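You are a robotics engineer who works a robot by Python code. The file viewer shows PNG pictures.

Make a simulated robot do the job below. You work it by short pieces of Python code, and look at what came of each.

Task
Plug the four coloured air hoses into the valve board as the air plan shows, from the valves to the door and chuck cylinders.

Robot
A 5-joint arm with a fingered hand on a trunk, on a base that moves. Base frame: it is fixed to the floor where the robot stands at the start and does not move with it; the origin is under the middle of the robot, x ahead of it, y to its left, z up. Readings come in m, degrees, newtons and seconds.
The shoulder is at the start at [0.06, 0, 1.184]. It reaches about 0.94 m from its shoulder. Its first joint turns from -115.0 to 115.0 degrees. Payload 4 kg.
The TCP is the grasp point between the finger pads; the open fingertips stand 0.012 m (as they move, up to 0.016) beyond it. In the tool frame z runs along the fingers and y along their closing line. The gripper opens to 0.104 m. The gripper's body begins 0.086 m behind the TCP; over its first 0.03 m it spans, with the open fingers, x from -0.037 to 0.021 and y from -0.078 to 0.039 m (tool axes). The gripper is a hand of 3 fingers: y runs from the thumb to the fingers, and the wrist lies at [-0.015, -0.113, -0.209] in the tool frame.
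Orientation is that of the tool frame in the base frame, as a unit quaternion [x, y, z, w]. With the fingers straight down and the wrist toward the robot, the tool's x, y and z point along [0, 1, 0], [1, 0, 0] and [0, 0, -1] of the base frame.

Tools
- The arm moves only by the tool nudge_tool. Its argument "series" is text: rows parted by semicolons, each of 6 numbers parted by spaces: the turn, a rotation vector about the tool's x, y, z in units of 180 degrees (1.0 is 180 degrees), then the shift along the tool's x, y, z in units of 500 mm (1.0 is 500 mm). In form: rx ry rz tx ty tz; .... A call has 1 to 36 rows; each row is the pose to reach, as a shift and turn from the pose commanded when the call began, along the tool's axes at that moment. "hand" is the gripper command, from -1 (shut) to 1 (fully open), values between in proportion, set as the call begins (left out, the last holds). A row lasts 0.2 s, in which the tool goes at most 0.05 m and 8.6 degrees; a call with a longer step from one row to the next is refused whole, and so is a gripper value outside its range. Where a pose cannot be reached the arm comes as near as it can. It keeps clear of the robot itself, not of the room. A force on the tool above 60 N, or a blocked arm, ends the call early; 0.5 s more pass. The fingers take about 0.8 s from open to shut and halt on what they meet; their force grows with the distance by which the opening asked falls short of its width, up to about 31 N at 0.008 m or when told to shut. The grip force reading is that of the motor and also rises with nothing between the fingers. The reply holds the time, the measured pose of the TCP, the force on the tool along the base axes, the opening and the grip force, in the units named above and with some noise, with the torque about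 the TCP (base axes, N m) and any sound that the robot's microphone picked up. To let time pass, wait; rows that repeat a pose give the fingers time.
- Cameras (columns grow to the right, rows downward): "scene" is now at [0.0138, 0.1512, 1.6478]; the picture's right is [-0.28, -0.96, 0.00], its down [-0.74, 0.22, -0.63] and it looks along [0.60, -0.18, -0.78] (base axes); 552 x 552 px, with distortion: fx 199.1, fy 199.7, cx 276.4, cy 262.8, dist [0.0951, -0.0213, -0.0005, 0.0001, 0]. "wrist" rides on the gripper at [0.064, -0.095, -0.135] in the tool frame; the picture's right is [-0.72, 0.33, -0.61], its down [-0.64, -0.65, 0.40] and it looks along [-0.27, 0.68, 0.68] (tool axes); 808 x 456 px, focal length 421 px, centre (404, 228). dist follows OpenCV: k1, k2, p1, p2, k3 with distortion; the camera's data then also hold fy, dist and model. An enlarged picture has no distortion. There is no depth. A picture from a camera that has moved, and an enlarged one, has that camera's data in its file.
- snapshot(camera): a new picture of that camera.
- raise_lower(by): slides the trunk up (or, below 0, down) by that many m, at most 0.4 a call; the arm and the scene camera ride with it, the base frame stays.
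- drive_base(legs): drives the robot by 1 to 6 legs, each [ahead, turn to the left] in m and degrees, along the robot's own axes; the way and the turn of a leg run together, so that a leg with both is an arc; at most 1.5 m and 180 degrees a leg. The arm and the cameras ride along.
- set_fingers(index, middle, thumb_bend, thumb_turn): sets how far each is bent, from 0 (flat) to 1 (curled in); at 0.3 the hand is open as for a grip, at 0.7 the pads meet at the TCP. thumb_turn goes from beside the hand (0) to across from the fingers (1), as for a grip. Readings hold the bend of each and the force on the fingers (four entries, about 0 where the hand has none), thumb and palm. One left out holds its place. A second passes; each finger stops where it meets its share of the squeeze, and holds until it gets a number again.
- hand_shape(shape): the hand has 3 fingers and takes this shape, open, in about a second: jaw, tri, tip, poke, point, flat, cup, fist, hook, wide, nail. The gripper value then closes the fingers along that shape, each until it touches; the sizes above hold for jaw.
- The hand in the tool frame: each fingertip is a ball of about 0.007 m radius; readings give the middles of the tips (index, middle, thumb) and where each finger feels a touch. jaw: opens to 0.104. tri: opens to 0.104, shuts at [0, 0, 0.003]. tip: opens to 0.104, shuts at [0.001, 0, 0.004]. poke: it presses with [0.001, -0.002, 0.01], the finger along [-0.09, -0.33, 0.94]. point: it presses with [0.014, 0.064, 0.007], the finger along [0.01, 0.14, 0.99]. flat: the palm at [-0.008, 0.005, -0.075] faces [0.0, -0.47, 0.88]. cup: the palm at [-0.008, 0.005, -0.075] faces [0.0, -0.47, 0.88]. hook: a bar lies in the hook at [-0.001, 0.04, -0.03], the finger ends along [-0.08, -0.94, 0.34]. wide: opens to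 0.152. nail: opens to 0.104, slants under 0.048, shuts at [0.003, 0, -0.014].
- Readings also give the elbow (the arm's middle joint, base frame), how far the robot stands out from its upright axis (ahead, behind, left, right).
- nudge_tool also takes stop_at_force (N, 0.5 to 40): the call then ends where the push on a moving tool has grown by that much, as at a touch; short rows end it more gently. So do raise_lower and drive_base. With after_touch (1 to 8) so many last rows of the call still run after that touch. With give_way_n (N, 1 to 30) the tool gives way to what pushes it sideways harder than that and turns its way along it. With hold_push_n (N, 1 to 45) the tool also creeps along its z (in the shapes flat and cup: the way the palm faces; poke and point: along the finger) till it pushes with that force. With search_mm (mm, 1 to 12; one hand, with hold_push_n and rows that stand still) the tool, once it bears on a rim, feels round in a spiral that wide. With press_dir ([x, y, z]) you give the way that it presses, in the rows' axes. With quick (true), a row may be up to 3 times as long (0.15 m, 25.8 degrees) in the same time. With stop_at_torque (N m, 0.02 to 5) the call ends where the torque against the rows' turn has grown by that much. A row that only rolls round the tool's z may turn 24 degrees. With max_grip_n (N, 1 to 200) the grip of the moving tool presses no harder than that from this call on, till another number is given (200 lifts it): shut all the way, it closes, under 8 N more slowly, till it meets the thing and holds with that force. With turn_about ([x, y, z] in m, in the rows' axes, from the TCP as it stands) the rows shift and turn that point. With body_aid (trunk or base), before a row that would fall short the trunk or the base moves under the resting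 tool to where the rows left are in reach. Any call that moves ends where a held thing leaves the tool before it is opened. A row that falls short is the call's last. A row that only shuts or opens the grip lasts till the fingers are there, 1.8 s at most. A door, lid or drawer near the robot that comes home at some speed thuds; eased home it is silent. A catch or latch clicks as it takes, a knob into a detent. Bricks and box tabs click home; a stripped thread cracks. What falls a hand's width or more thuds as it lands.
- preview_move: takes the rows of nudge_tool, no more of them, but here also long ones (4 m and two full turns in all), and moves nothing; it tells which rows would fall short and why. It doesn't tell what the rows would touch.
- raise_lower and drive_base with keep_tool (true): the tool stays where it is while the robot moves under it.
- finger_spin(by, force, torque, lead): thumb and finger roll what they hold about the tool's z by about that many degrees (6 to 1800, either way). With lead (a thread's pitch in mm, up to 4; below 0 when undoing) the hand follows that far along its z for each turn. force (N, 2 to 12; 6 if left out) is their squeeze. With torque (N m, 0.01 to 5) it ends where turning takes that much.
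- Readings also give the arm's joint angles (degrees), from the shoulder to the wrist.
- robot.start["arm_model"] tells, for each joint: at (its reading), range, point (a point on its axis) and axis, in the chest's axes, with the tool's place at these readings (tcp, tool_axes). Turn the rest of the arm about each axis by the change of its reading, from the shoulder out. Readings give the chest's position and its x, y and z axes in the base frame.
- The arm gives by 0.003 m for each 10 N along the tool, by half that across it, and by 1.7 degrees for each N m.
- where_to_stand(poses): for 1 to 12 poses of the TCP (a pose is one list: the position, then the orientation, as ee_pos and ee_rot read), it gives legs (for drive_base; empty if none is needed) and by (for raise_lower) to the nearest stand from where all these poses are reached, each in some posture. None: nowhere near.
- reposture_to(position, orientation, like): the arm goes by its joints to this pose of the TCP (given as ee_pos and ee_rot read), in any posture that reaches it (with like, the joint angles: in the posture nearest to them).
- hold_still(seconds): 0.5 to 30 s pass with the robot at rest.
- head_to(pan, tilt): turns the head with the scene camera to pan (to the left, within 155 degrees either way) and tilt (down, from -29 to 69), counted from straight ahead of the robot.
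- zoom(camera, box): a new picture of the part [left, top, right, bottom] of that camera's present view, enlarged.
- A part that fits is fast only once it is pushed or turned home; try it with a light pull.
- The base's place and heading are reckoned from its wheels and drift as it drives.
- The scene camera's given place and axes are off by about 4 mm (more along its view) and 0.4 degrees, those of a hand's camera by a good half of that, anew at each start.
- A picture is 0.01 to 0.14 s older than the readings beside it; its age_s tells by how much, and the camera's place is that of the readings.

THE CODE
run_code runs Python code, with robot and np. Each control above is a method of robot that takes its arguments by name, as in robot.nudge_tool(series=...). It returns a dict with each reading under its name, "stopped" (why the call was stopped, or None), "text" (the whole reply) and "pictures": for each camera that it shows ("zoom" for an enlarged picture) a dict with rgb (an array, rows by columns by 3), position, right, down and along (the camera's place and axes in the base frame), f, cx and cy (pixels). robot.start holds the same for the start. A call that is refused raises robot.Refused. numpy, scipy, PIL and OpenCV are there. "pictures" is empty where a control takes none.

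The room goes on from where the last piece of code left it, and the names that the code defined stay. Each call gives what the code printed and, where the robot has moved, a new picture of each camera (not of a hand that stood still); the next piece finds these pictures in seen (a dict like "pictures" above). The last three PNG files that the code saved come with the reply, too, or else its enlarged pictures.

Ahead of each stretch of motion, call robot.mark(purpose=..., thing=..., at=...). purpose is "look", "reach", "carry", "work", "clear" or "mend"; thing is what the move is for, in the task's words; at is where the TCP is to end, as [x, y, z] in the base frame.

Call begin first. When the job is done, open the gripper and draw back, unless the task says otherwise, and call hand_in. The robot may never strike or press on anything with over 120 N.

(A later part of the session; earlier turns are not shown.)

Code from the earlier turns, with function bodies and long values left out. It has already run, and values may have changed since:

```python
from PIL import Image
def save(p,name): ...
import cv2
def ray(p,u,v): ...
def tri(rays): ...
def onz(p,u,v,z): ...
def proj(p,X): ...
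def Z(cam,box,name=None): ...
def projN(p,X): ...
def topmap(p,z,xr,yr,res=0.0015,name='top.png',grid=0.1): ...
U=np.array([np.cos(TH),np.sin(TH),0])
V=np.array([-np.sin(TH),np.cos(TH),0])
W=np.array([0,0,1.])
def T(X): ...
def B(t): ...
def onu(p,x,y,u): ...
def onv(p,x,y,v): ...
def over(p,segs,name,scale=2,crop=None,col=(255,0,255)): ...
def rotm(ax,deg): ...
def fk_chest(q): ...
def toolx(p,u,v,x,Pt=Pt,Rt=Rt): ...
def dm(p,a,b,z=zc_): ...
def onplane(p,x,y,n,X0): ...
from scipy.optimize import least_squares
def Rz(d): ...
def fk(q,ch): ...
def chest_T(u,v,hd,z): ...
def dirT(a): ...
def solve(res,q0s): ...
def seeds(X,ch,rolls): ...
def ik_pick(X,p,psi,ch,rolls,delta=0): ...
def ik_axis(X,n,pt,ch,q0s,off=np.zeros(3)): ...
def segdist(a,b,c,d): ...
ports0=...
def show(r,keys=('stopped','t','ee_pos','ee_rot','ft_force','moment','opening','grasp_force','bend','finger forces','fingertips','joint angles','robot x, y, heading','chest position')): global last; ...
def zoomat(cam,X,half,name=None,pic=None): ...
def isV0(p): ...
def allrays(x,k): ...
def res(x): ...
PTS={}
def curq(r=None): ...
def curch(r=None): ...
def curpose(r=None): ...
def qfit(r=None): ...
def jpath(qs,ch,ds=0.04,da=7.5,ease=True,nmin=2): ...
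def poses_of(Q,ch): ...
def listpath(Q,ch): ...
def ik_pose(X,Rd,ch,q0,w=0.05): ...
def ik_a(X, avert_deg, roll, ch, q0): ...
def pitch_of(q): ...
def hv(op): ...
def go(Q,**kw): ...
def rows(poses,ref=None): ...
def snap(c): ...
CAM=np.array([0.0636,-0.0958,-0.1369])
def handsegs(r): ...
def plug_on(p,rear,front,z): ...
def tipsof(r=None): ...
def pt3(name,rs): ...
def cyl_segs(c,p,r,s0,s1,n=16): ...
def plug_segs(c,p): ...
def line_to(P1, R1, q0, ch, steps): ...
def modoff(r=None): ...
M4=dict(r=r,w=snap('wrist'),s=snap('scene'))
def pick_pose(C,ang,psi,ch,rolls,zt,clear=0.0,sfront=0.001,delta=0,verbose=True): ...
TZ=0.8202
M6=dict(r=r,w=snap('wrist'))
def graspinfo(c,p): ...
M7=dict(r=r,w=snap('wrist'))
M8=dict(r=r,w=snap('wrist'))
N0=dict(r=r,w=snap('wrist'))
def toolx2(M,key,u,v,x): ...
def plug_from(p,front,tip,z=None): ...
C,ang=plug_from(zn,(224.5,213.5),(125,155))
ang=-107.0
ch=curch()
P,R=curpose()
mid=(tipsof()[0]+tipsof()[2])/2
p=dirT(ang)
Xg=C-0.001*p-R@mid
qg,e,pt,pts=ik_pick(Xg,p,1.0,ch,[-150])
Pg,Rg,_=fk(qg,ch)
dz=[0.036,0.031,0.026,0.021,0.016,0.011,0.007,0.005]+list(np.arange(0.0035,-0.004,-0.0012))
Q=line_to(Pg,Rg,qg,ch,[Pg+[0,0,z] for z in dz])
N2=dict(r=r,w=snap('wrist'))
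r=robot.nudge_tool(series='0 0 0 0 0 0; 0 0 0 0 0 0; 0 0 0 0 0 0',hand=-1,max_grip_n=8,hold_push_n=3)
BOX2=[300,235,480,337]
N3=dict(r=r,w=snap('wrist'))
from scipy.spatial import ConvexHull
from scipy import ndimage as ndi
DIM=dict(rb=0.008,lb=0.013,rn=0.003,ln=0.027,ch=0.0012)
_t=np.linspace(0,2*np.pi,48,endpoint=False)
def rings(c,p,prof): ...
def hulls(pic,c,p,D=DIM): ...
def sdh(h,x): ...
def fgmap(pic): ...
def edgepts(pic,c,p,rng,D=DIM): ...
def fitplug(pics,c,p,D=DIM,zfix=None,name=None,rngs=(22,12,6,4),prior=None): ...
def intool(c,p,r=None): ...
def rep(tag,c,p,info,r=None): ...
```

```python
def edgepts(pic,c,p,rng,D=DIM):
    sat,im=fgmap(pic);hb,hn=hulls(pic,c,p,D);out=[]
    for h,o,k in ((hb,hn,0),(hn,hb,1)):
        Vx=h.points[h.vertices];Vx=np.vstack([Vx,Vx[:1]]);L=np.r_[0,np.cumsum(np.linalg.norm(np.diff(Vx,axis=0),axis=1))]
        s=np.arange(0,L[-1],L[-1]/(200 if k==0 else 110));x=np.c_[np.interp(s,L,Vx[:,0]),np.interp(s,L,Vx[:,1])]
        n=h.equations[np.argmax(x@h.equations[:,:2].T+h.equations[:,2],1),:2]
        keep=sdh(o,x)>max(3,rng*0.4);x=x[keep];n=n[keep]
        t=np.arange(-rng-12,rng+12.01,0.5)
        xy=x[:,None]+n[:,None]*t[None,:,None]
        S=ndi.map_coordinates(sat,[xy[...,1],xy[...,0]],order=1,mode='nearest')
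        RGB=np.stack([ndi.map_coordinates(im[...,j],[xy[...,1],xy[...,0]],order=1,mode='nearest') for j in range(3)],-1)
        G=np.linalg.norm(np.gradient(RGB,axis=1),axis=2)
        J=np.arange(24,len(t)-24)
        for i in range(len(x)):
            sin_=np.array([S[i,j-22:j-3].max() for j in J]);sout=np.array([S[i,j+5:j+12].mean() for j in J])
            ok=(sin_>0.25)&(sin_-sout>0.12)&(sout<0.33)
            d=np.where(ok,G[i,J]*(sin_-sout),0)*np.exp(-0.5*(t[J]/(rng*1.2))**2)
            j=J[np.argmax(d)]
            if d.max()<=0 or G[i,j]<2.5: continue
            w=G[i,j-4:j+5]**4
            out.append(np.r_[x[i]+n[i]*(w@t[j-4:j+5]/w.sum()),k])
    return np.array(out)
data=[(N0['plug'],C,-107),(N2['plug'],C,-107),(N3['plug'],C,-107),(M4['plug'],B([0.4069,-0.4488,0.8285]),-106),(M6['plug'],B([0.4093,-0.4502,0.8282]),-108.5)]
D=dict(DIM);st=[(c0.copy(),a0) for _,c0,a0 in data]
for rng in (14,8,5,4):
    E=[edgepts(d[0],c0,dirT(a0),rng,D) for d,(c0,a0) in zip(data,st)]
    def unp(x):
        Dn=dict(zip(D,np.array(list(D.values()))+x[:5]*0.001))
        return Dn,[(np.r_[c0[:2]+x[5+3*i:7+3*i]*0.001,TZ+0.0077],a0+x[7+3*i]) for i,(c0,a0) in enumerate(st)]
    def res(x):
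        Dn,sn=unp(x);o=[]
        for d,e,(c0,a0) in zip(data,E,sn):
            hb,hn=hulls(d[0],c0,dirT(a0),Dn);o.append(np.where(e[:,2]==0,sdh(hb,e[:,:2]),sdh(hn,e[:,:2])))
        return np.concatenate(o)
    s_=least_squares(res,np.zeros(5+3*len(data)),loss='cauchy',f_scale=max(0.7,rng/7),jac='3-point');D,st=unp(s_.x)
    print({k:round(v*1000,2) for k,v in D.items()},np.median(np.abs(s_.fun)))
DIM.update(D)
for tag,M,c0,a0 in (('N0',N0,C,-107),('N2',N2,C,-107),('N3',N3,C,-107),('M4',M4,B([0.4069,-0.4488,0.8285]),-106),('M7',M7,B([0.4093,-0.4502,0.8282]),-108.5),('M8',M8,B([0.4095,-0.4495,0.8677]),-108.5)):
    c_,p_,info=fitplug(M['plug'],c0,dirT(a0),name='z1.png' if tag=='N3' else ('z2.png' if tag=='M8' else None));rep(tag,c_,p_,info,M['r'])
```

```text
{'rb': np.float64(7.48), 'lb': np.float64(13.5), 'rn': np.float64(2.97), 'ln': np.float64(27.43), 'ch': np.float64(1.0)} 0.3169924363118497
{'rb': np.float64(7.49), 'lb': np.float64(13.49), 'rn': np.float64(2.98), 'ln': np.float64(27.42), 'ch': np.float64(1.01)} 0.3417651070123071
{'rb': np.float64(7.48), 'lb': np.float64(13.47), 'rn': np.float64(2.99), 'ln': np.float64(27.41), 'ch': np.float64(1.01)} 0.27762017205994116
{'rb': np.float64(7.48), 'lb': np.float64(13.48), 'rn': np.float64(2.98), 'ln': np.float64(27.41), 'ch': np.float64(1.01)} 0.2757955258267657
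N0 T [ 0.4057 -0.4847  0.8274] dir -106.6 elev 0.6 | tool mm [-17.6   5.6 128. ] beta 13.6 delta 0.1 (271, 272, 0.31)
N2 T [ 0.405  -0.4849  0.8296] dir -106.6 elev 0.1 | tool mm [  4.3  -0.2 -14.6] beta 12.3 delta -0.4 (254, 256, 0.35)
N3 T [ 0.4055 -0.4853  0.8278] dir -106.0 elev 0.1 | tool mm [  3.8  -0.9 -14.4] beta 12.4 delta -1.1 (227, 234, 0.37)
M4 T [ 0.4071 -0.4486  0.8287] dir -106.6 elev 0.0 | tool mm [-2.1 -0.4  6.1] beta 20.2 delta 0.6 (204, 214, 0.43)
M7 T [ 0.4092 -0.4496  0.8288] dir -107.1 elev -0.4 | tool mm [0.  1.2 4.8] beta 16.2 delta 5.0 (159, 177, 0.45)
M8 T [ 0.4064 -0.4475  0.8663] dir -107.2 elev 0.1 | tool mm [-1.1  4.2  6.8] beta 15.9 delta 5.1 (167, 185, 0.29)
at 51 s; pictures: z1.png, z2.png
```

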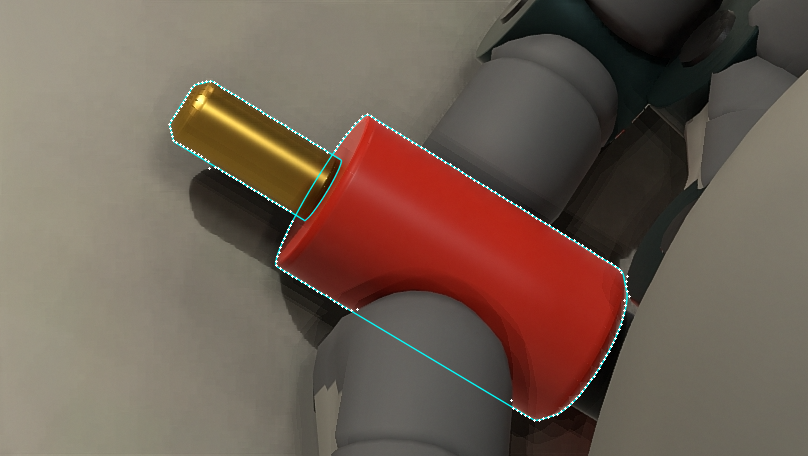

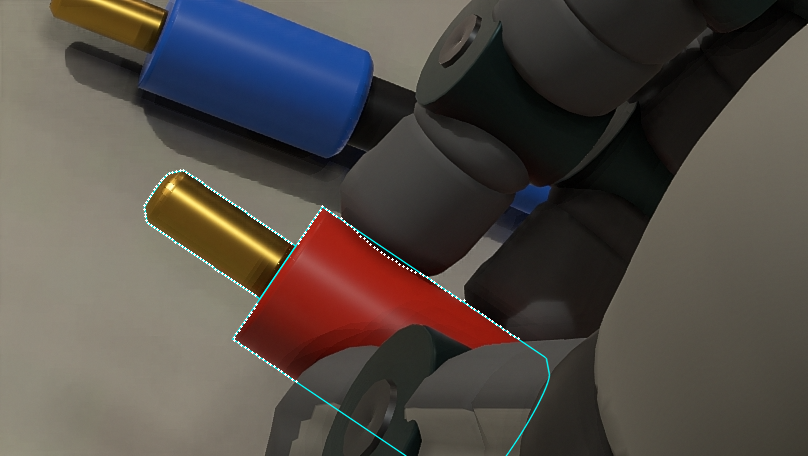

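```python
DIM.update(rb=0.0075,lb=0.0135,rn=0.003,ln=0.0275,ch=0.001)
c_,p_,info=fitplug(N3['plug'],C,dirT(-107));G,PTOOL=rep('on table',c_,p_,info,N3['r'])
def inhand(tag='',name=None,box=None):
    global G,PTOOL,ZH
    ZH=Z('wrist',box or BOX2);P,R=curpose()
    c_,p_,info=fitplug(ZH,P+R@G,R@PTOOL,name=name)
    G,PTOOL=rep(tag,c_,p_,info);return c_,p_
robot.mark(purpose='carry',thing='red air hose plug to valve port 1A',at=B([0.655,-0.632,0.897]).tolist())
ch=curch();P,R=curpose()
Q=line_to(P,R,qfit(),ch,[P+[0,0,z] for z in (0.003,0.009,0.017,0.023,0.025)])
r=go(Q);inhand('lifted','z1.png')
r=robot.hold_still(seconds=3);show(r);inhand('after 3 s','z2.png');
```

```text
on table T [ 0.4053 -0.4852  0.8274] dir -105.9 elev 0.2 | tool mm [  3.6  -0.7 -14.1] beta 12.2 delta -1.2 (224, 235, 0.34)
stopped None | t 52.2 | ee_pos [0.5509, -0.3106, 0.8364] | ee_rot [0.724, -0.681, 0.082, 0.068] | ft_force [0.0, -0.5, -1.1] | moment [0.01, 0.01, -0.02] | opening 0.0094 | grasp_force 8.2 | bend [0.74, 1.0, 0.5, 1.0] | finger forces [7.3, 0.0, 0.1, 0.1, 7.3, 0.0] | fingertips [[0.0029, 0.0111, -0.0142], [-0.0091, -0.0035, -0.0587], [0.0031, -0.0137, -0.0149]] | joint angles [-43.5, 74.4, 0.0, 96.7, 0.0, 46.8, -159.9] | robot x, y, heading [0.1965, -0.3681, -23.8] | chest position [0.1976, -0.3635, 1.3299] | 
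TCP(T) [ 0.4055 -0.4853  0.8364] F(T) [-0.2 -0.5 -1.1]
EXTRA: {'touch': [[0.0033, 0.007, -0.0133], None, [0.0034, -0.0081, -0.0149]], "joints allow a turn about the tool's z of": [0.0, 0.0]}
lifted T [ 0.4056 -0.4858  0.8519] dir -105.9 elev 1.7 | tool mm [  3.8  -0.5 -15. ] beta 10.5 delta -1.2 (226, 233, 0.46)
stopped None | t 55.4 | ee_pos [0.5509, -0.3106, 0.8363] | ee_rot [0.724, -0.681, 0.082, 0.068] | ft_force [0.5, -0.1, -0.7] | moment [-0.02, 0.03, -0.01] | opening 0.0094 | grasp_force 8.1 | bend [0.74, 1.0, 0.5, 1.0] | finger forces [7.3, 0.0, 0.0, 0.0, 7.3, 0.0] | fingertips [[0.0029, 0.0111, -0.0142], [-0.0091, -0.0035, -0.0587], [0.0031, -0.0137, -0.0149]] | joint angles [-43.5, 74.5, 0.0, 96.6, 0.0, 46.8, -159.9] | robot x, y, heading [0.1965, -0.3681, -23.8] | chest position [0.1976, -0.3636, 1.3299] | 
TCP(T) [ 0.4055 -0.4853  0.8363] F(T) [ 0.4 -0.3 -0.7]
EXTRA: {'mean force': [-0.13, 0.22, -0.2], 'touch': [[0.0027, 0.007, -0.0137], None, [0.0031, -0.0078, -0.0154]]}
after 3 s T [ 0.4057 -0.4857  0.8518] dir -105.9 elev 1.8 | tool mm [  3.7  -0.5 -15. ] beta 10.5 delta -1.2 (223, 233, 0.43)
at 55 s; pictures: scene, wrist, z1.png, z2.png
```

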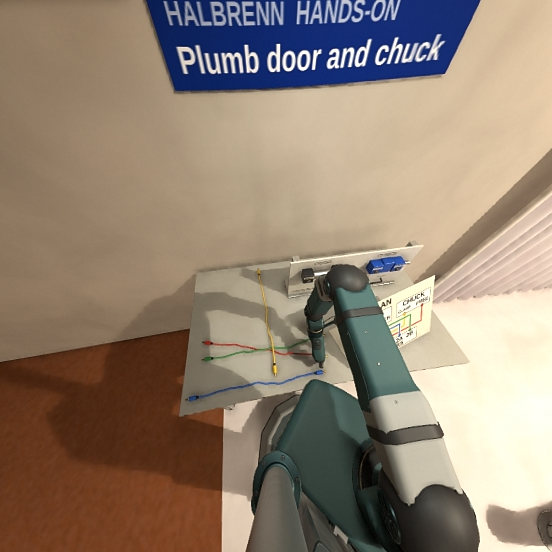

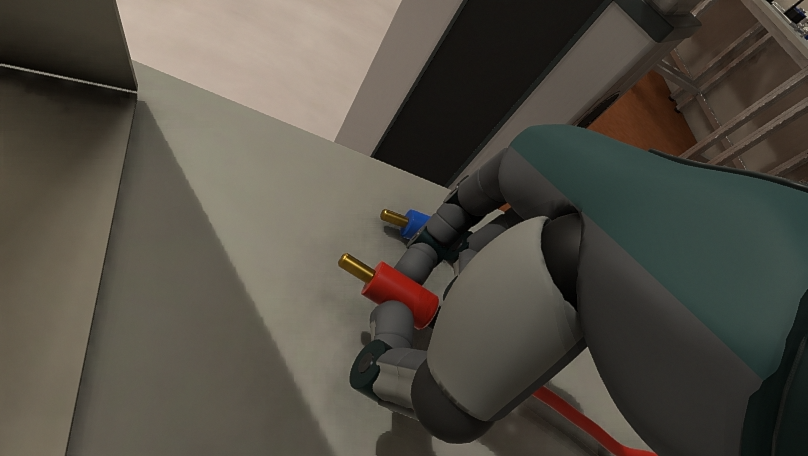

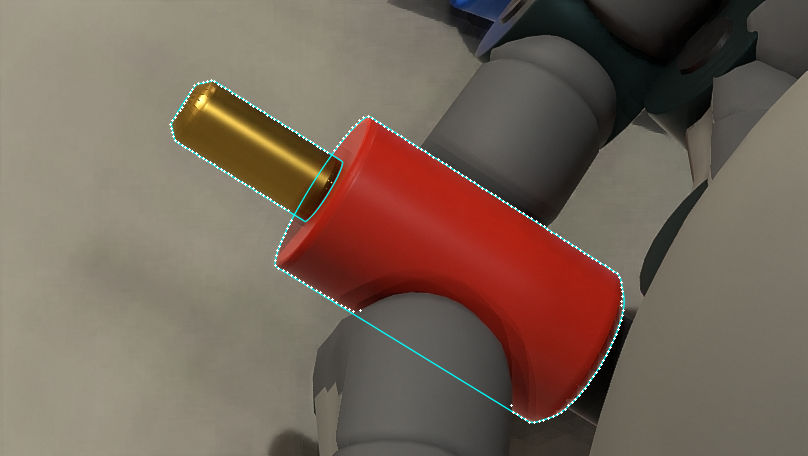

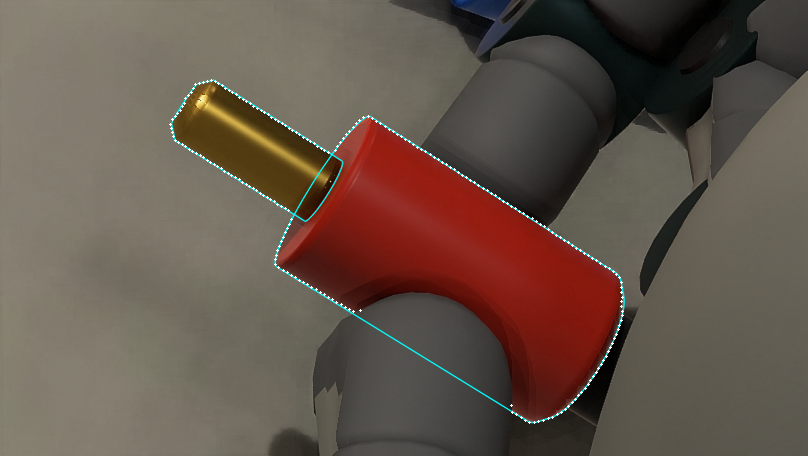

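```python
CR=np.array([-0.7203,0.3237,-0.6134]);CD=np.array([-0.6393,-0.6528,0.4063]);CA=np.array([-0.2689,0.685,0.6772])
AT=np.array([0,0.6019,0.7986]);RP=np.array([-0.015,-0.0713,-0.1533])
def boxpts(c,ax,h,n=3):
    g=np.linspace(-1,1,n);return np.array([c+i*h[0]*ax[0]+j*h[1]*ax[1]+k*h[2]*ax[2] for i in g for j in g for k in g])
camp=boxpts(CAM-0.011*CA,(CR,CD,CA),(0.015,0.009,0.012))
stalk=np.linspace(RP+0.022*AT+[0.025,-0.01,0.007],CAM-0.008*CA,6)
def robot_pts(q,ch,shape='nail'):
    P,R,pts=fk(q,ch);G_={}
    G_['cam']=(camp@R.T+P,0.0);G_['stalk']=(stalk@R.T+P,0.007)
    a=R@AT;pa=np.cross(pts[3]-pts[2],pts[2]-pts[1]);pa/=np.linalg.norm(pa);pb=np.cross(a,pa)
    G_['block']=(boxpts(pts[4]-0.015*a,(a,pa,pb),(0.02,0.024,0.024)),0.006)
    G_['wrist']=(np.array([pts[3]+pa*k for k in(-0.004,0,0.004)]),0.039)
    G_['ring']=(np.array([pts[4]+0.025*a]),0.034)
    f=np.linspace(0.03,0.33,12);d=(pts[2]-pts[3])/np.linalg.norm(pts[2]-pts[3])
    G_['forearm']=(pts[3]+f[:,None]*d,np.interp(f,[0,0.12,0.33],[0.042,0.052,0.06]))
    pal=np.array([[x,y,z] for x in(-0.016,0.011) for y,z in[(-0.045,-0.105),(-0.01,-0.125),(-0.01,-0.09),(0.015,-0.10),(0.028,-0.07)]])
    G_['palm']=(pal@R.T+P,0.013)
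    fg=np.array([[0.003,0.011,-0.014],[0.003,0.02,-0.018],[0.004,0.03,-0.022],[0.005,0.04,-0.04],[0.006,0.035,-0.055],[0.003,-0.0137,-0.015],[0.003,-0.033,-0.022],[0.002,-0.033,-0.045],[0.004,-0.03,-0.065],[-0.01,0.0,-0.04],[-0.011,0.015,-0.035]])
    G_['fingers']=(fg@R.T+P,np.array([.007,.007,.009,.009,.009,.007,.01,.012,.016,.009,.009]))
    return G_
ENV={'board':([0.725,-1.005,0.82],[0.76,-0.404,1.111]),'foot':([0.707,-1.005,0.82],[0.80,-0.404,0.832]),
'SHUTblk':([0.683,-0.510,0.997],[0.73,-0.462,1.055]),'OPENblk':([0.683,-0.651,0.997],[0.73,-0.603,1.055]),'barrel':([0.688,-0.61,1.008],[0.73,-0.5,1.045]),'rod':([0.70,-0.70,1.021],[0.71,-0.65,1.032]),
'CLAMPblk':([0.683,-0.935,0.997],[0.73,-0.785,1.055]),'manifold':([0.683,-0.81,0.86],[0.73,-0.606,0.92]),'valves':([0.69,-0.80,0.92],[0.73,-0.615,0.947]),
'OPENport':([0.673,-0.636,1.008],[0.69,-0.618,1.027]),'SHUTport':([0.673,-0.495,1.008],[0.69,-0.477,1.027]),'CLAMPport':([0.672,-0.816,1.008],[0.69,-0.798,1.027]),'FREEport':([0.672,-0.92,1.008],[0.69,-0.90,1.027]),
'table':([0.30,-1.02,0.79],[0.96,0.09,0.8202])}
PLAN=dict(TL=np.array([0.472,-0.572,1.083]),TR=np.array([0.583,-0.975,1.085]),BL=np.array([0.3274,-0.611,0.825]))
def Tm(X): return np.c_[X@U,X@V,X[:,2]]
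def plan_d(X):
    o=PLAN['TL'];e1=PLAN['TR']-o;e2=PLAN['BL']-o
    s=np.clip((X-o)@e1/(e1@e1),0,1);t=np.clip((X-o)@e2/(e2@e2),0,1)
    return np.linalg.norm(X-(o+s[:,None]*e1+t[:,None]*e2),axis=1)-0.003
def clear(q,ch,n=3,skip=()):
    out=[]
    for k,(X,rad) in robot_pts(q,ch).items():
        X=Tm(X)
        for e,(lo,hi) in ENV.items():
            if e in skip: continue
            d=np.maximum(np.array(lo)-X,X-np.array(hi));dd=np.linalg.norm(np.maximum(d,0),axis=1)+np.minimum(d.max(1),0)
            out.append((round(float((dd-rad).min())*1000),k,e))
        out.append((round(float((plan_d(X)-rad).min())*1000),k,'plan'))
    return sorted(out)[:n]
PORT={k:T(PTS[k]) for k in ports0}
def pvec(be,de=0,side=1):
    b,d=np.radians([be,de]);return np.array([side*np.cos(b)*np.cos(d),np.sin(d),np.sin(b)*np.cos(d)])
ch=curch()
for n,bes in (('1A',(18,22,25,28)),('1B',(10,14,18)),('2A',(10,14,18)),('2B',(10,14,18,22))):
  for side in (1,-1):
    for be in bes:
        o=[]
        for back in (0.018,0):
            X=B(PORT[n]-[0.0135+back,0,0]);q,e=ik_axis(X,U,pvec(be,0,side),ch,seeds(X,ch,[80*side]),off=np.array([0.0037,-0.0005,-0.015]));o.append(clear(q,ch,2))
        print(n,side,be,o)
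```

```text
1A 1 18 [[(3, 'cam', 'OPENblk'), (13, 'stalk', 'OPENblk')], [(-10, 'cam', 'OPENblk'), (-5, 'stalk', 'OPENblk')]]
1A 1 22 [[(13, 'cam', 'OPENblk'), (14, 'forearm', 'plan')], [(-5, 'cam', 'OPENblk'), (5, 'stalk', 'OPENblk')]]
1A 1 25 [[(6, 'forearm', 'plan'), (10, 'wrist', 'plan')], [(2, 'cam', 'OPENblk'), (13, 'stalk', 'OPENblk')]]
1A 1 28 [[(-2, 'forearm', 'plan'), (3, 'wrist', 'plan')], [(9, 'cam', 'OPENblk'), (12, 'forearm', 'plan')]]
1A -1 18 [[(19, 'ring', 'OPENport'), (23, 'fingers', 'manifold')], [(3, 'ring', 'OPENport'), (5, 'fingers', 'manifold')]]
1A -1 22 [[(25, 'fingers', 'manifold'), (28, 'ring', 'OPENport')], [(7, 'fingers', 'manifold'), (11, 'ring', 'OPENport')]]
1A -1 25 [[(26, 'fingers', 'manifold'), (34, 'ring', 'OPENport')], [(8, 'fingers', 'manifold'), (18, 'ring', 'OPENport')]]
1A -1 28 [[(27, 'fingers', 'manifold'), (36, 'fingers', 'table')], [(9, 'fingers', 'manifold'), (23, 'fingers', 'valves')]]
1B 1 10 [[(7, 'cam', 'OPENblk'), (10, 'cam', 'rod')], [(6, 'cam', 'board'), (8, 'cam', 'OPENblk')]]
1B 1 14 [[(6, 'cam', 'OPENblk'), (17, 'cam', 'rod')], [(6, 'cam', 'OPENblk'), (11, 'cam', 'rod')]]
1B 1 18 [[(13, 'cam', 'OPENblk'), (14, 'forearm', 'plan')], [(4, 'cam', 'OPENblk'), (13, 'stalk', 'OPENblk')]]
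1B -1 10 [[(1, 'ring', 'OPENport'), (3, 'block', 'OPENport')], [(-15, 'ring', 'OPENport'), (-9, 'block', 'OPENblk')]]
1B -1 14 [[(8, 'ring', 'OPENport'), (11, 'block', 'OPENport')], [(-9, 'ring', 'OPENport'), (-1, 'ring', 'OPENblk')]]
1B -1 18 [[(16, 'ring', 'OPENport'), (20, 'block', 'OPENport')], [(-2, 'ring', 'OPENport'), (4, 'block', 'OPENport')]]
2A 1 10 [[(17, 'cam', 'rod'), (23, 'forearm', 'plan')], [(7, 'cam', 'board'), (11, 'cam', 'rod')]]
2A 1 14 [[(14, 'forearm', 'plan'), (16, 'wrist', 'plan')], [(12, 'cam', 'rod'), (16, 'fingers', 'manifold')]]
2A 1 18 [[(5, 'forearm', 'plan'), (5, 'wrist', 'plan')], [(16, 'fingers', 'manifold'), (16, 'forearm', 'plan')]]
2A -1 10 [[(18, 'palm', 'manifold'), (21, 'fingers', 'manifold')], [(0, 'palm', 'manifold'), (3, 'fingers', 'manifold')]]
2A -1 14 [[(22, 'palm', 'manifold'), (23, 'fingers', 'manifold')], [(4, 'palm', 'manifold'), (5, 'fingers', 'manifold')]]
2A -1 18 [[(24, 'fingers', 'manifold'), (26, 'cam', 'plan')], [(6, 'fingers', 'manifold'), (9, 'palm', 'manifold')]]
2B 1 10 [[(9, 'cam', 'CLAMPblk'), (12, 'forearm', 'plan')], [(1, 'cam', 'CLAMPblk'), (6, 'stalk', 'CLAMPblk')]]
2B 1 14 [[(4, 'forearm', 'plan'), (5, 'wrist', 'plan')], [(6, 'cam', 'CLAMPblk'), (12, 'stalk', 'CLAMPblk')]]
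2B 1 18 [[(-6, 'wrist', 'plan'), (-4, 'forearm', 'plan')], [(6, 'forearm', 'plan'), (10, 'wrist', 'plan')]]
2B 1 22 [[(-17, 'wrist', 'plan'), (-13, 'forearm', 'plan')], [(-4, 'forearm', 'plan'), (-1, 'wrist', 'plan')]]
2B -1 10 [[(19, 'palm', 'manifold'), (22, 'cam', 'plan')], [(1, 'palm', 'manifold'), (4, 'fingers', 'manifold')]]
2B -1 14 [[(18, 'cam', 'plan'), (23, 'fingers', 'manifold')], [(5, 'fingers', 'manifold'), (5, 'palm', 'manifold')]]
2B -1 18 [[(15, 'cam', 'plan'), (25, 'fingers', 'manifold')], [(7, 'fingers', 'manifold'), (9, 'palm', 'manifold')]]
2B -1 22 [[(12, 'cam', 'plan'), (21, 'forearm', 'plan')], [(9, 'fingers', 'manifold'), (13, 'palm', 'manifold')]]
at 55 s; pictures: none, as the robot has not moved
```

```python
ch=curch();P,R=curpose();q0=qfit()
PIN=(tipsof()[0]+tipsof()[2])/2
def ik_lean(Xpin,beta,psi,ch,q0,pin):
    # pinch point at Xpin, closing line tilted psi, hand leaning beta about the closing line
    def res(q):
        P,R,_=fk(q,ch);return np.r_[(P+R@pin-Xpin)*10,(R@pvec(beta))[2],-R[2,1]-np.sin(np.radians(psi))]
    return solve(res,[q0])
Xp=P+R@PIN;print(T(Xp))
qa,e=ik_lean(np.r_[Xp[:2],TZ+0.018],31,0,ch,q0,PIN);print(qa,e,T(fk(qa,ch)[1]@pvec(31)),clear(qa,ch,4,skip=('table',)))
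Q1=jpath([q0,qa],ch,da=5,nmin=4)
Q2=[];q=qa
for h in np.arange(0.0165,0.0065,-0.0012):
    q,e=ik_lean(np.r_[Xp[:2],TZ+h],31,0,ch,q,PIN);Q2.append(q)
robot.mark(purpose='work',thing='red air hose plug (set its angle in the fingers for port 1A)',at=fk(Q2[-2],ch)[0].tolist())
r=go(Q1);inhand('leaned')
r=go(np.array(Q2),stop_at_force=6.0)
P,R=curpose();print('pin h',(P+R@PIN)[2]-TZ)
ZH=Z('wrist',BOX2,'z1.png')
```

```text
[ 0.4066 -0.4855  0.8512]
[ -44.4359   83.7102   81.9129   61.1634 -135.0647] 1.673201989338648e-13 [-0.5666 -0.824  -0.    ] [(67, 'cam', 'plan'), (72, 'wrist', 'SHUTport'), (77, 'forearm', 'SHUTport'), (77, 'forearm', 'plan')]
stopped None | t 57.0 | ee_pos [0.5497, -0.3148, 0.825] | ee_rot [-0.596, 0.758, -0.165, -0.207] | ft_force [-0.3, -0.3, -0.5] | moment [0.01, 0.03, 0.02] | opening 0.0094 | grasp_force 8.1 | bend [0.74, 1.0, 0.5, 1.0] | finger forces [7.5, 0.0, 0.0, 0.0, 7.4, 0.0] | fingertips [[0.0029, 0.0111, -0.0142], [-0.0091, -0.0035, -0.0587], [0.0015, -0.0138, -0.0147]] | joint angles [-44.5, 83.2, 0.0, 82.6, 0.0, 60.7, -135.3] | robot x, y, heading [0.1965, -0.3681, -23.8] | chest position [0.1975, -0.3636, 1.3299] | 
TCP(T) [ 0.4029 -0.4888  0.825 ] F(T) [-0.4 -0.2 -0.5]
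EXTRA: {'touch': [[0.0023, 0.0069, -0.0141], None, [0.0016, -0.0078, -0.0144]], "joints allow a turn about the tool's z of": [0.0, 0.0]}
leaned T [ 0.4047 -0.4845  0.8384] dir -120.6 elev 14.1 | tool mm [  3.    0.9 -13.8] beta 16.6 delta -3.6 (221, 235, 0.4)
stopped stopped in row 9: the force on the tool changed by as much as was asked; the commanded pose now lies on the row's line, as far along as the tool got | t 62.2 | ee_pos [0.5483, -0.3158, 0.8141] | ee_rot [-0.596, 0.758, -0.165, -0.207] | ft_force [-0.5, -0.8, 0.2] | moment [0.02, 0.0, 0.02] | opening 0.0094 | grasp_force 8.2 | bend [0.74, 1.0, 0.5, 1.0] | finger forces [8.6, 0.1, 0.0, 0.1, 8.1, 0.1] | fingertips [[0.0029, 0.0111, -0.0142], [-0.0091, -0.0035, -0.0587], [0.0034, -0.0138, -0.0149]] | joint angles [-44.5, 85.0, 0.0, 80.9, 0.0, 60.6, -135.3] | robot x, y, heading [0.1965, -0.3681, -23.8] | chest position [0.1974, -0.3637, 1.3299] | 
TCP(T) [ 0.4013 -0.4892  0.8141] F(T) [-0.8 -0.6  0.2]
EXTRA: {'touch': [[0.0031, 0.0067, -0.0142], None, [0.0026, -0.0077, -0.0153]], "joints allow a turn about the tool's z of": [0.0, 0.0], 'stopped in row 9': "the force on the tool changed by as much as was asked; the commanded pose now lies on the row's line, as far along as the tool got"}
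pin h 0.007946663912931307
at 62 s; pictures: scene, wrist, z1.png
```

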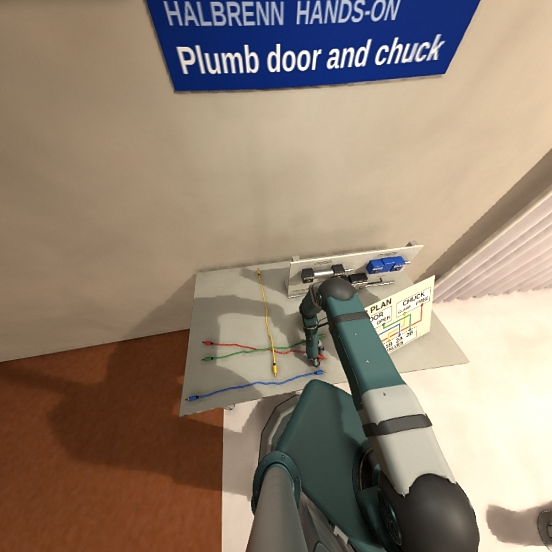

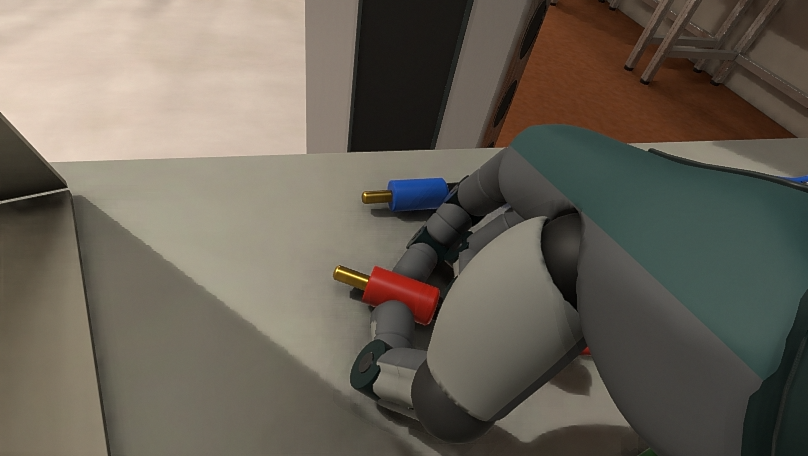

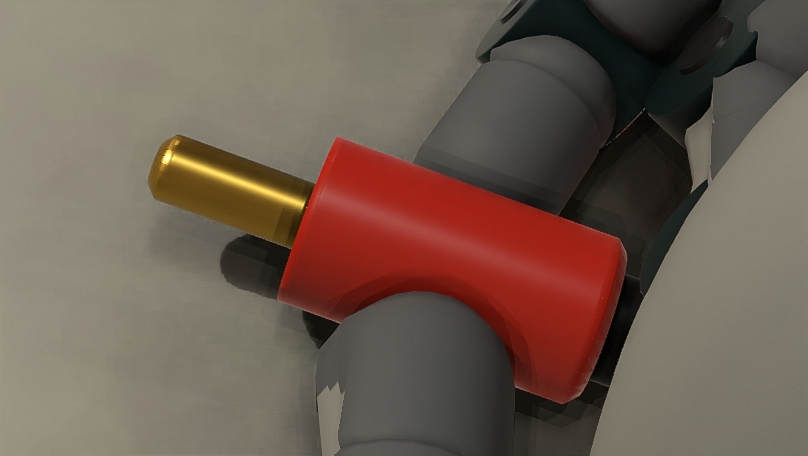

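```python
PTOOL=pvec(27,-5);inhand('pressed','z1.png');inhand('pressed')
ch=curch();P,R=curpose()
robot.mark(purpose='carry',thing='red air hose plug to valve port 1A',at=B([0.655,-0.632,0.897]).tolist())
Q=line_to(P,R,qfit(),ch,[P+[0,0,z] for z in (0.003,0.010,0.02,0.032,0.044,0.054,0.06)])
r=go(Q,max_grip_n=12);inhand('lifted 6','z2.png');
```

```text
pressed T [ 0.4044 -0.4852  0.8285] dir -120.2 elev 3.6 | tool mm [  3.   -0.4 -14.9] beta 27.1 delta -4.1 (232, 238, 0.41)
pressed T [ 0.4044 -0.4852  0.8285] dir -120.2 elev 3.6 | tool mm [  3.   -0.4 -14.9] beta 27.1 delta -4.1 (232, 238, 0.4)
stopped None | t 64.1 | ee_pos [0.5482, -0.3145, 0.8746] | ee_rot [-0.595, 0.757, -0.165, -0.212] | ft_force [-1.8, 0.6, -0.3] | moment [-0.02, -0.01, -0.01] | opening 0.0081 | grasp_force 12.1 | bend [0.74, 1.0, 0.5, 1.0] | finger forces [10.8, 0.0, 0.0, 0.0, 10.6, 0.1] | fingertips [[0.0044, 0.0104, -0.0133], [-0.0091, -0.0035, -0.0587], [0.0021, -0.0145, -0.0148]] | joint angles [-44.5, 75.4, 0.0, 89.7, 0.0, 61.9, -135.0] | robot x, y, heading [0.1965, -0.3681, -23.8] | chest position [0.1976, -0.3635, 1.3299] | 
TCP(T) [ 0.4016 -0.488   0.8746] F(T) [-1.5  1.2 -0.3]
EXTRA: {'touch': [[0.0042, 0.0052, -0.0136], None, [0.0034, -0.007, -0.0135]], "joints allow a turn about the tool's z of": [0.0, 0.0]}
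lifted 6 T [ 0.4037 -0.4856  0.889 ] dir -116.3 elev 12.2 | tool mm [  4.8  -0.4 -13.9] beta 18.8 delta -7.9 (195, 202, 0.35)
at 64 s; pictures: scene, wrist, z1.png, z2.png
```

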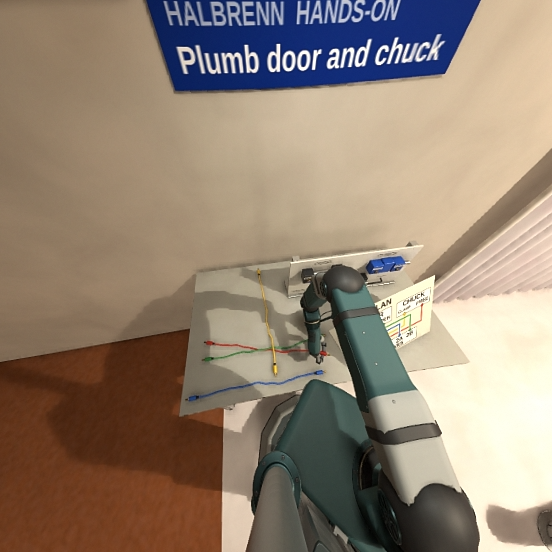

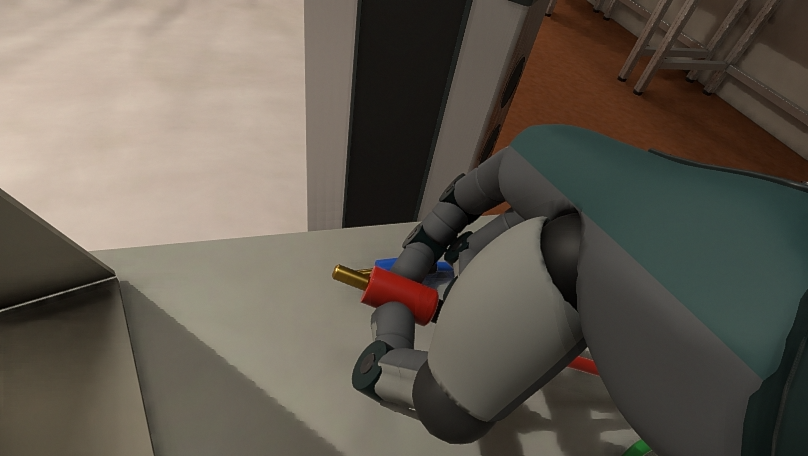

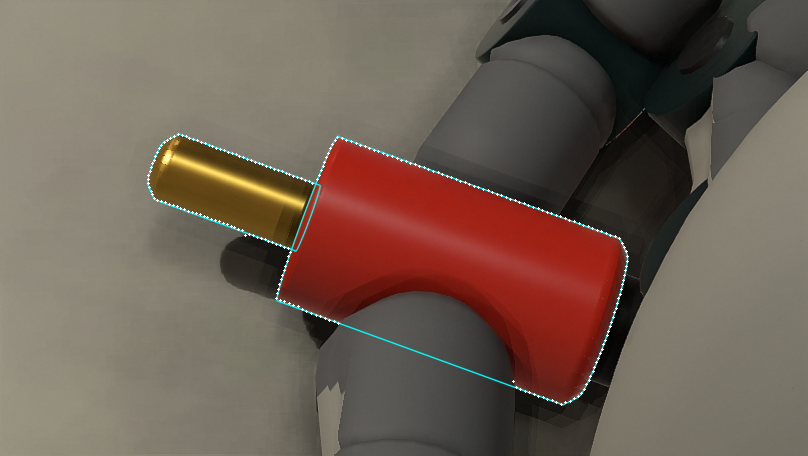

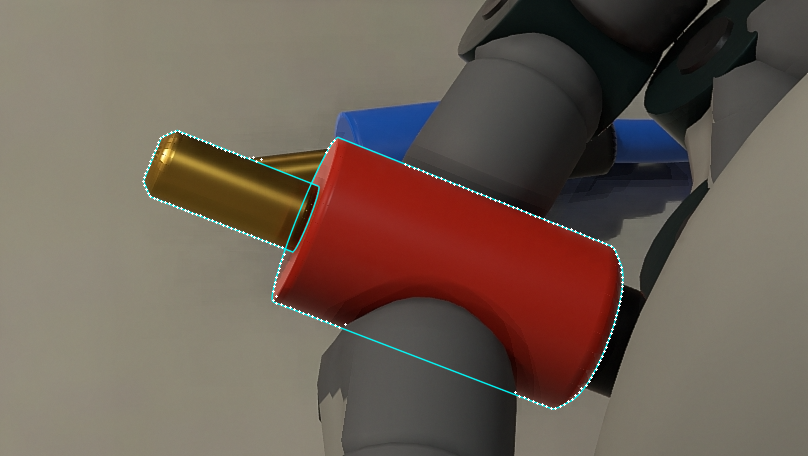

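```python
S=snap('scene')
zoomat('scene',B([0.46,-0.3,0.85]),46,'z1.png',S);zoomat('scene',B([0.5,-0.08,0.85]),46,'z2.png',S)
r=robot.hold_still(seconds=2);show(r);print(r['text'])
```

```text
stopped None | t 66.1 | ee_pos [0.5483, -0.3144, 0.8745] | ee_rot [-0.595, 0.757, -0.165, -0.213] | ft_force [-0.6, 0.4, -0.2] | moment [-0.03, -0.04, -0.02] | opening 0.0082 | grasp_force 12.3 | bend [0.74, 1.0, 0.5, 1.0] | finger forces [10.9, 0.0, 0.1, 0.1, 10.6, 0.0] | fingertips [[0.0044, 0.0104, -0.0133], [-0.0091, -0.0035, -0.0587], [0.0038, -0.0141, -0.0145]] | joint angles [-44.5, 75.4, 0.0, 89.7, 0.0, 61.9, -135.0] | robot x, y, heading [0.1965, -0.3681, -23.8] | chest position [0.1976, -0.3636, 1.3299] | 
TCP(T) [ 0.4018 -0.4879  0.8745] F(T) [-0.4  0.6 -0.2]
EXTRA: {'mean force': [-0.1, 0.35, -0.06], 'touch': [[0.0042, 0.006, -0.0139], None, [0.0048, -0.0093, -0.0154]]}
t: 66.1
ee_pos: [0.5483, -0.3144, 0.8745]
ee_rot: [-0.595, 0.757, -0.165, -0.213]
ft_force: [-0.6, 0.4, -0.2]
mean force: [-0.1, 0.35, -0.06]
moment: [-0.03, -0.04, -0.02]
opening: 0.0082
grasp_force: 12.3
shape: nail
bend: [0.74, 1.0, 0.5, 1.0]
finger forces: [10.9, 0.0, 0.1, 0.1, 10.6, 0.0]
fingertips: [[0.0044, 0.0104, -0.0133], [-0.0091, -0.0035, -0.0587], [0.0038, -0.0141, -0.0145]]
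touch: [[0.0042, 0.006, -0.0139], -, [0.0048, -0.0093, -0.0154]]
joint angles: [-44.5, 75.4, 0.0, 89.7, 0.0, 61.9, -135.0]
elbow: [0.5705, -0.2715, 1.3761]
trunk travel left (down, up): [-0.842, 0.148]
robot x, y, heading: [0.1965, -0.3681, -23.8]
stands out: [0.457, 0.286, 0.392, 0.326]
chest position: [0.1976, -0.3636, 1.3299]
chest axes: [[0.9141, -0.4054, 0.0], [0.4054, 0.9141, -0.0002], [0.0001, 0.0002, 1.0]]
head pan, tilt: [35.1, 51.9]
at 66 s; pictures: scene, wrist, z1.png, z2.png
```

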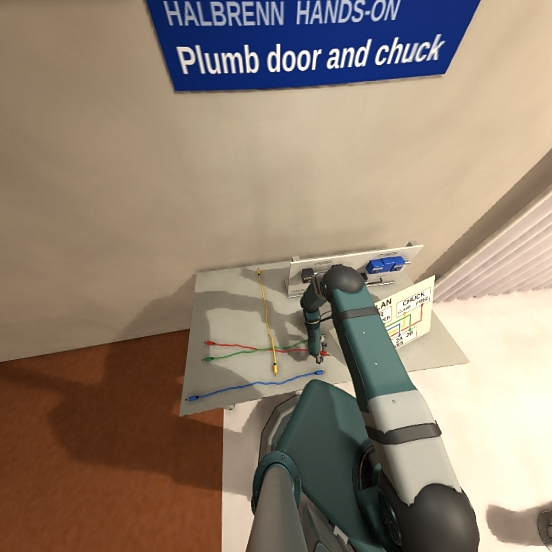

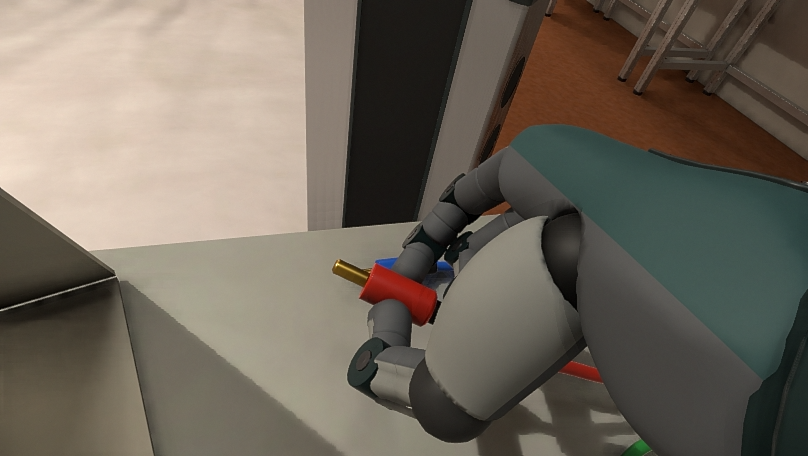

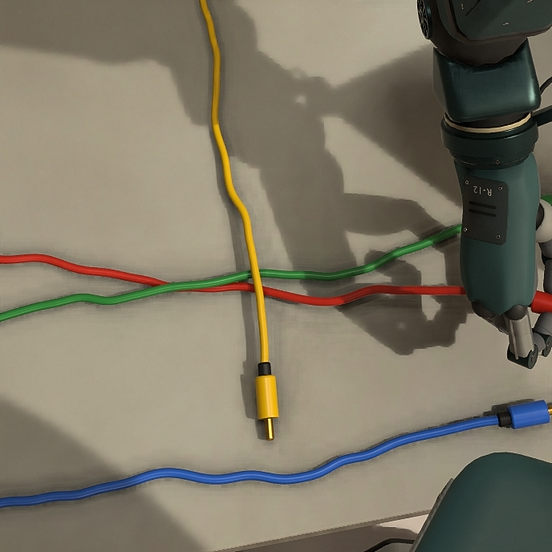

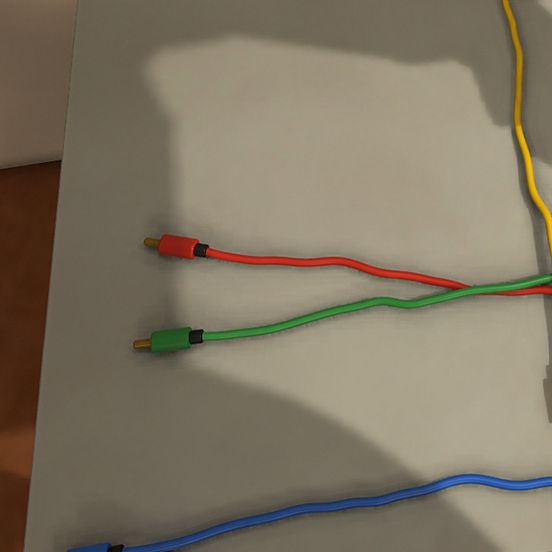

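```python
PTOOL=pvec(19,0);inhand('after 2 s','z1.png');inhand('again');
```

```text
after 2 s T [ 0.4039 -0.4864  0.888 ] dir -120.6 elev 15.2 | tool mm [  4.9  -0.8 -12.8] beta 16.0 delta -3.6 (204, 214, 0.42)
again T [ 0.4039 -0.4863  0.8879] dir -120.6 elev 15.2 | tool mm [  4.9  -0.8 -12.8] beta 16.0 delta -3.6 (206, 213, 0.44)
at 70 s; pictures: z1.png
```

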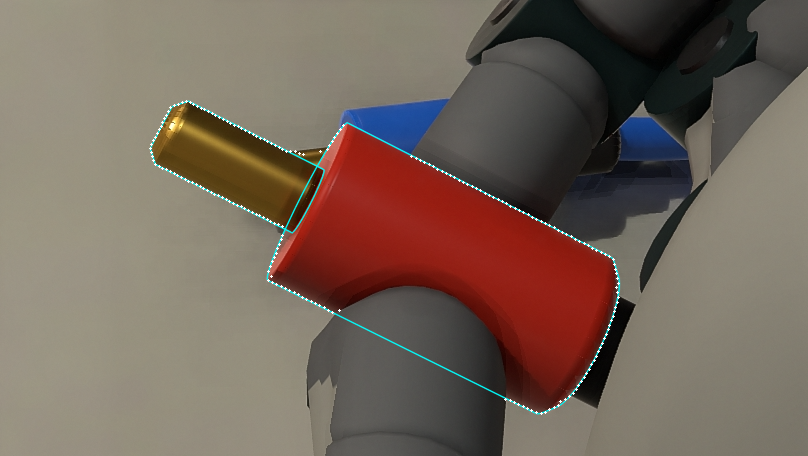

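```python
ch=curch();P,R=curpose();q0=qfit()
PIN=np.array([0.004,-0.001,-0.014]);Xp=P+R@PIN
Xd=B([0.405,-0.488,0])
qa,e=ik_lean(np.r_[Xd[:2],TZ+0.014],9,0,ch,q0,PIN);print(qa,e,T(fk(qa,ch)[1]@pvec(9)))
qb,e=ik_lean(np.r_[Xd[:2],TZ+0.0092],9,0,ch,qa,PIN)
Q=np.vstack([jpath([q0,qa],ch,da=6,ds=0.015,nmin=4),(qa+qb)/2,qb,qb])
robot.mark(purpose='mend',thing='red air hose plug (lay it down to change the grip)',at=fk(qb,ch)[0].tolist())
r=go(Q)
P,R=curpose();print('pin h',(P+R@PIN)[2]-TZ)
r=robot.nudge_tool(series=rows([(P,R)]*2),hand=hv(0.03),max_grip_n=8);show(r)
N5=dict(r=r,w=snap('wrist'))
```

```text
[ -42.6934   77.0587   94.6567   46.2007 -165.2784] 1.2361840495589738e-10 [-0.2356 -0.9718  0.    ]
stopped None | t 71.8 | ee_pos [0.5495, -0.3131, 0.8146] | ee_rot [0.745, -0.663, 0.061, 0.052] | ft_force [0.5, -0.7, -0.1] | moment [-0.01, 0.05, -0.01] | opening 0.0083 | grasp_force 12.1 | bend [0.74, 1.0, 0.5, 1.0] | finger forces [11.5, 0.0, 0.0, 0.1, 11.5, 0.0] | fingertips [[0.0044, 0.0101, -0.014], [-0.0091, -0.0035, -0.0587], [0.003, -0.0134, -0.0146]] | joint angles [-42.6, 77.7, 0.0, 94.2, 0.0, 45.9, -164.9] | robot x, y, heading [0.1965, -0.3681, -23.8] | chest position [0.1976, -0.3637, 1.3299] | 
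TCP(T) [ 0.4034 -0.4871  0.8146] F(T) [ 0.2 -0.8 -0.1]
EXTRA: {'touch': [[0.0039, 0.0051, -0.0144], None, [0.0034, -0.0071, -0.0154]], "joints allow a turn about the tool's z of": [0.0, 0.0]}
pin h 0.008862402811534942
stopped None | t 73.4 | ee_pos [0.5494, -0.3131, 0.8147] | ee_rot [0.745, -0.663, 0.061, 0.052] | ft_force [0.3, 0.4, 0.5] | moment [0.0, -0.02, 0.02] | opening 0.0306 | grasp_force 0.1 | bend [0.7, 0.93, 0.5, 1.0] | finger forces [0.1, 0.0, 0.0, 0.1, 0.0, 0.0] | fingertips [[0.0017, 0.0224, -0.014], [-0.0083, -0.0039, -0.0482], [0.0019, -0.0233, -0.0148]] | joint angles [-42.6, 77.6, 0.0, 94.2, 0.0, 45.9, -164.9] | robot x, y, heading [0.1965, -0.3681, -23.8] | chest position [0.1976, -0.3636, 1.3299] | 
TCP(T) [ 0.4033 -0.4871  0.8147] F(T) [0.4 0.3 0.5]
EXTRA: {'mean force': [-0.03, -0.15, -0.12], "joints allow a turn about the tool's z of": [0.0, 0.0]}
at 73 s; pictures: scene, wrist
```

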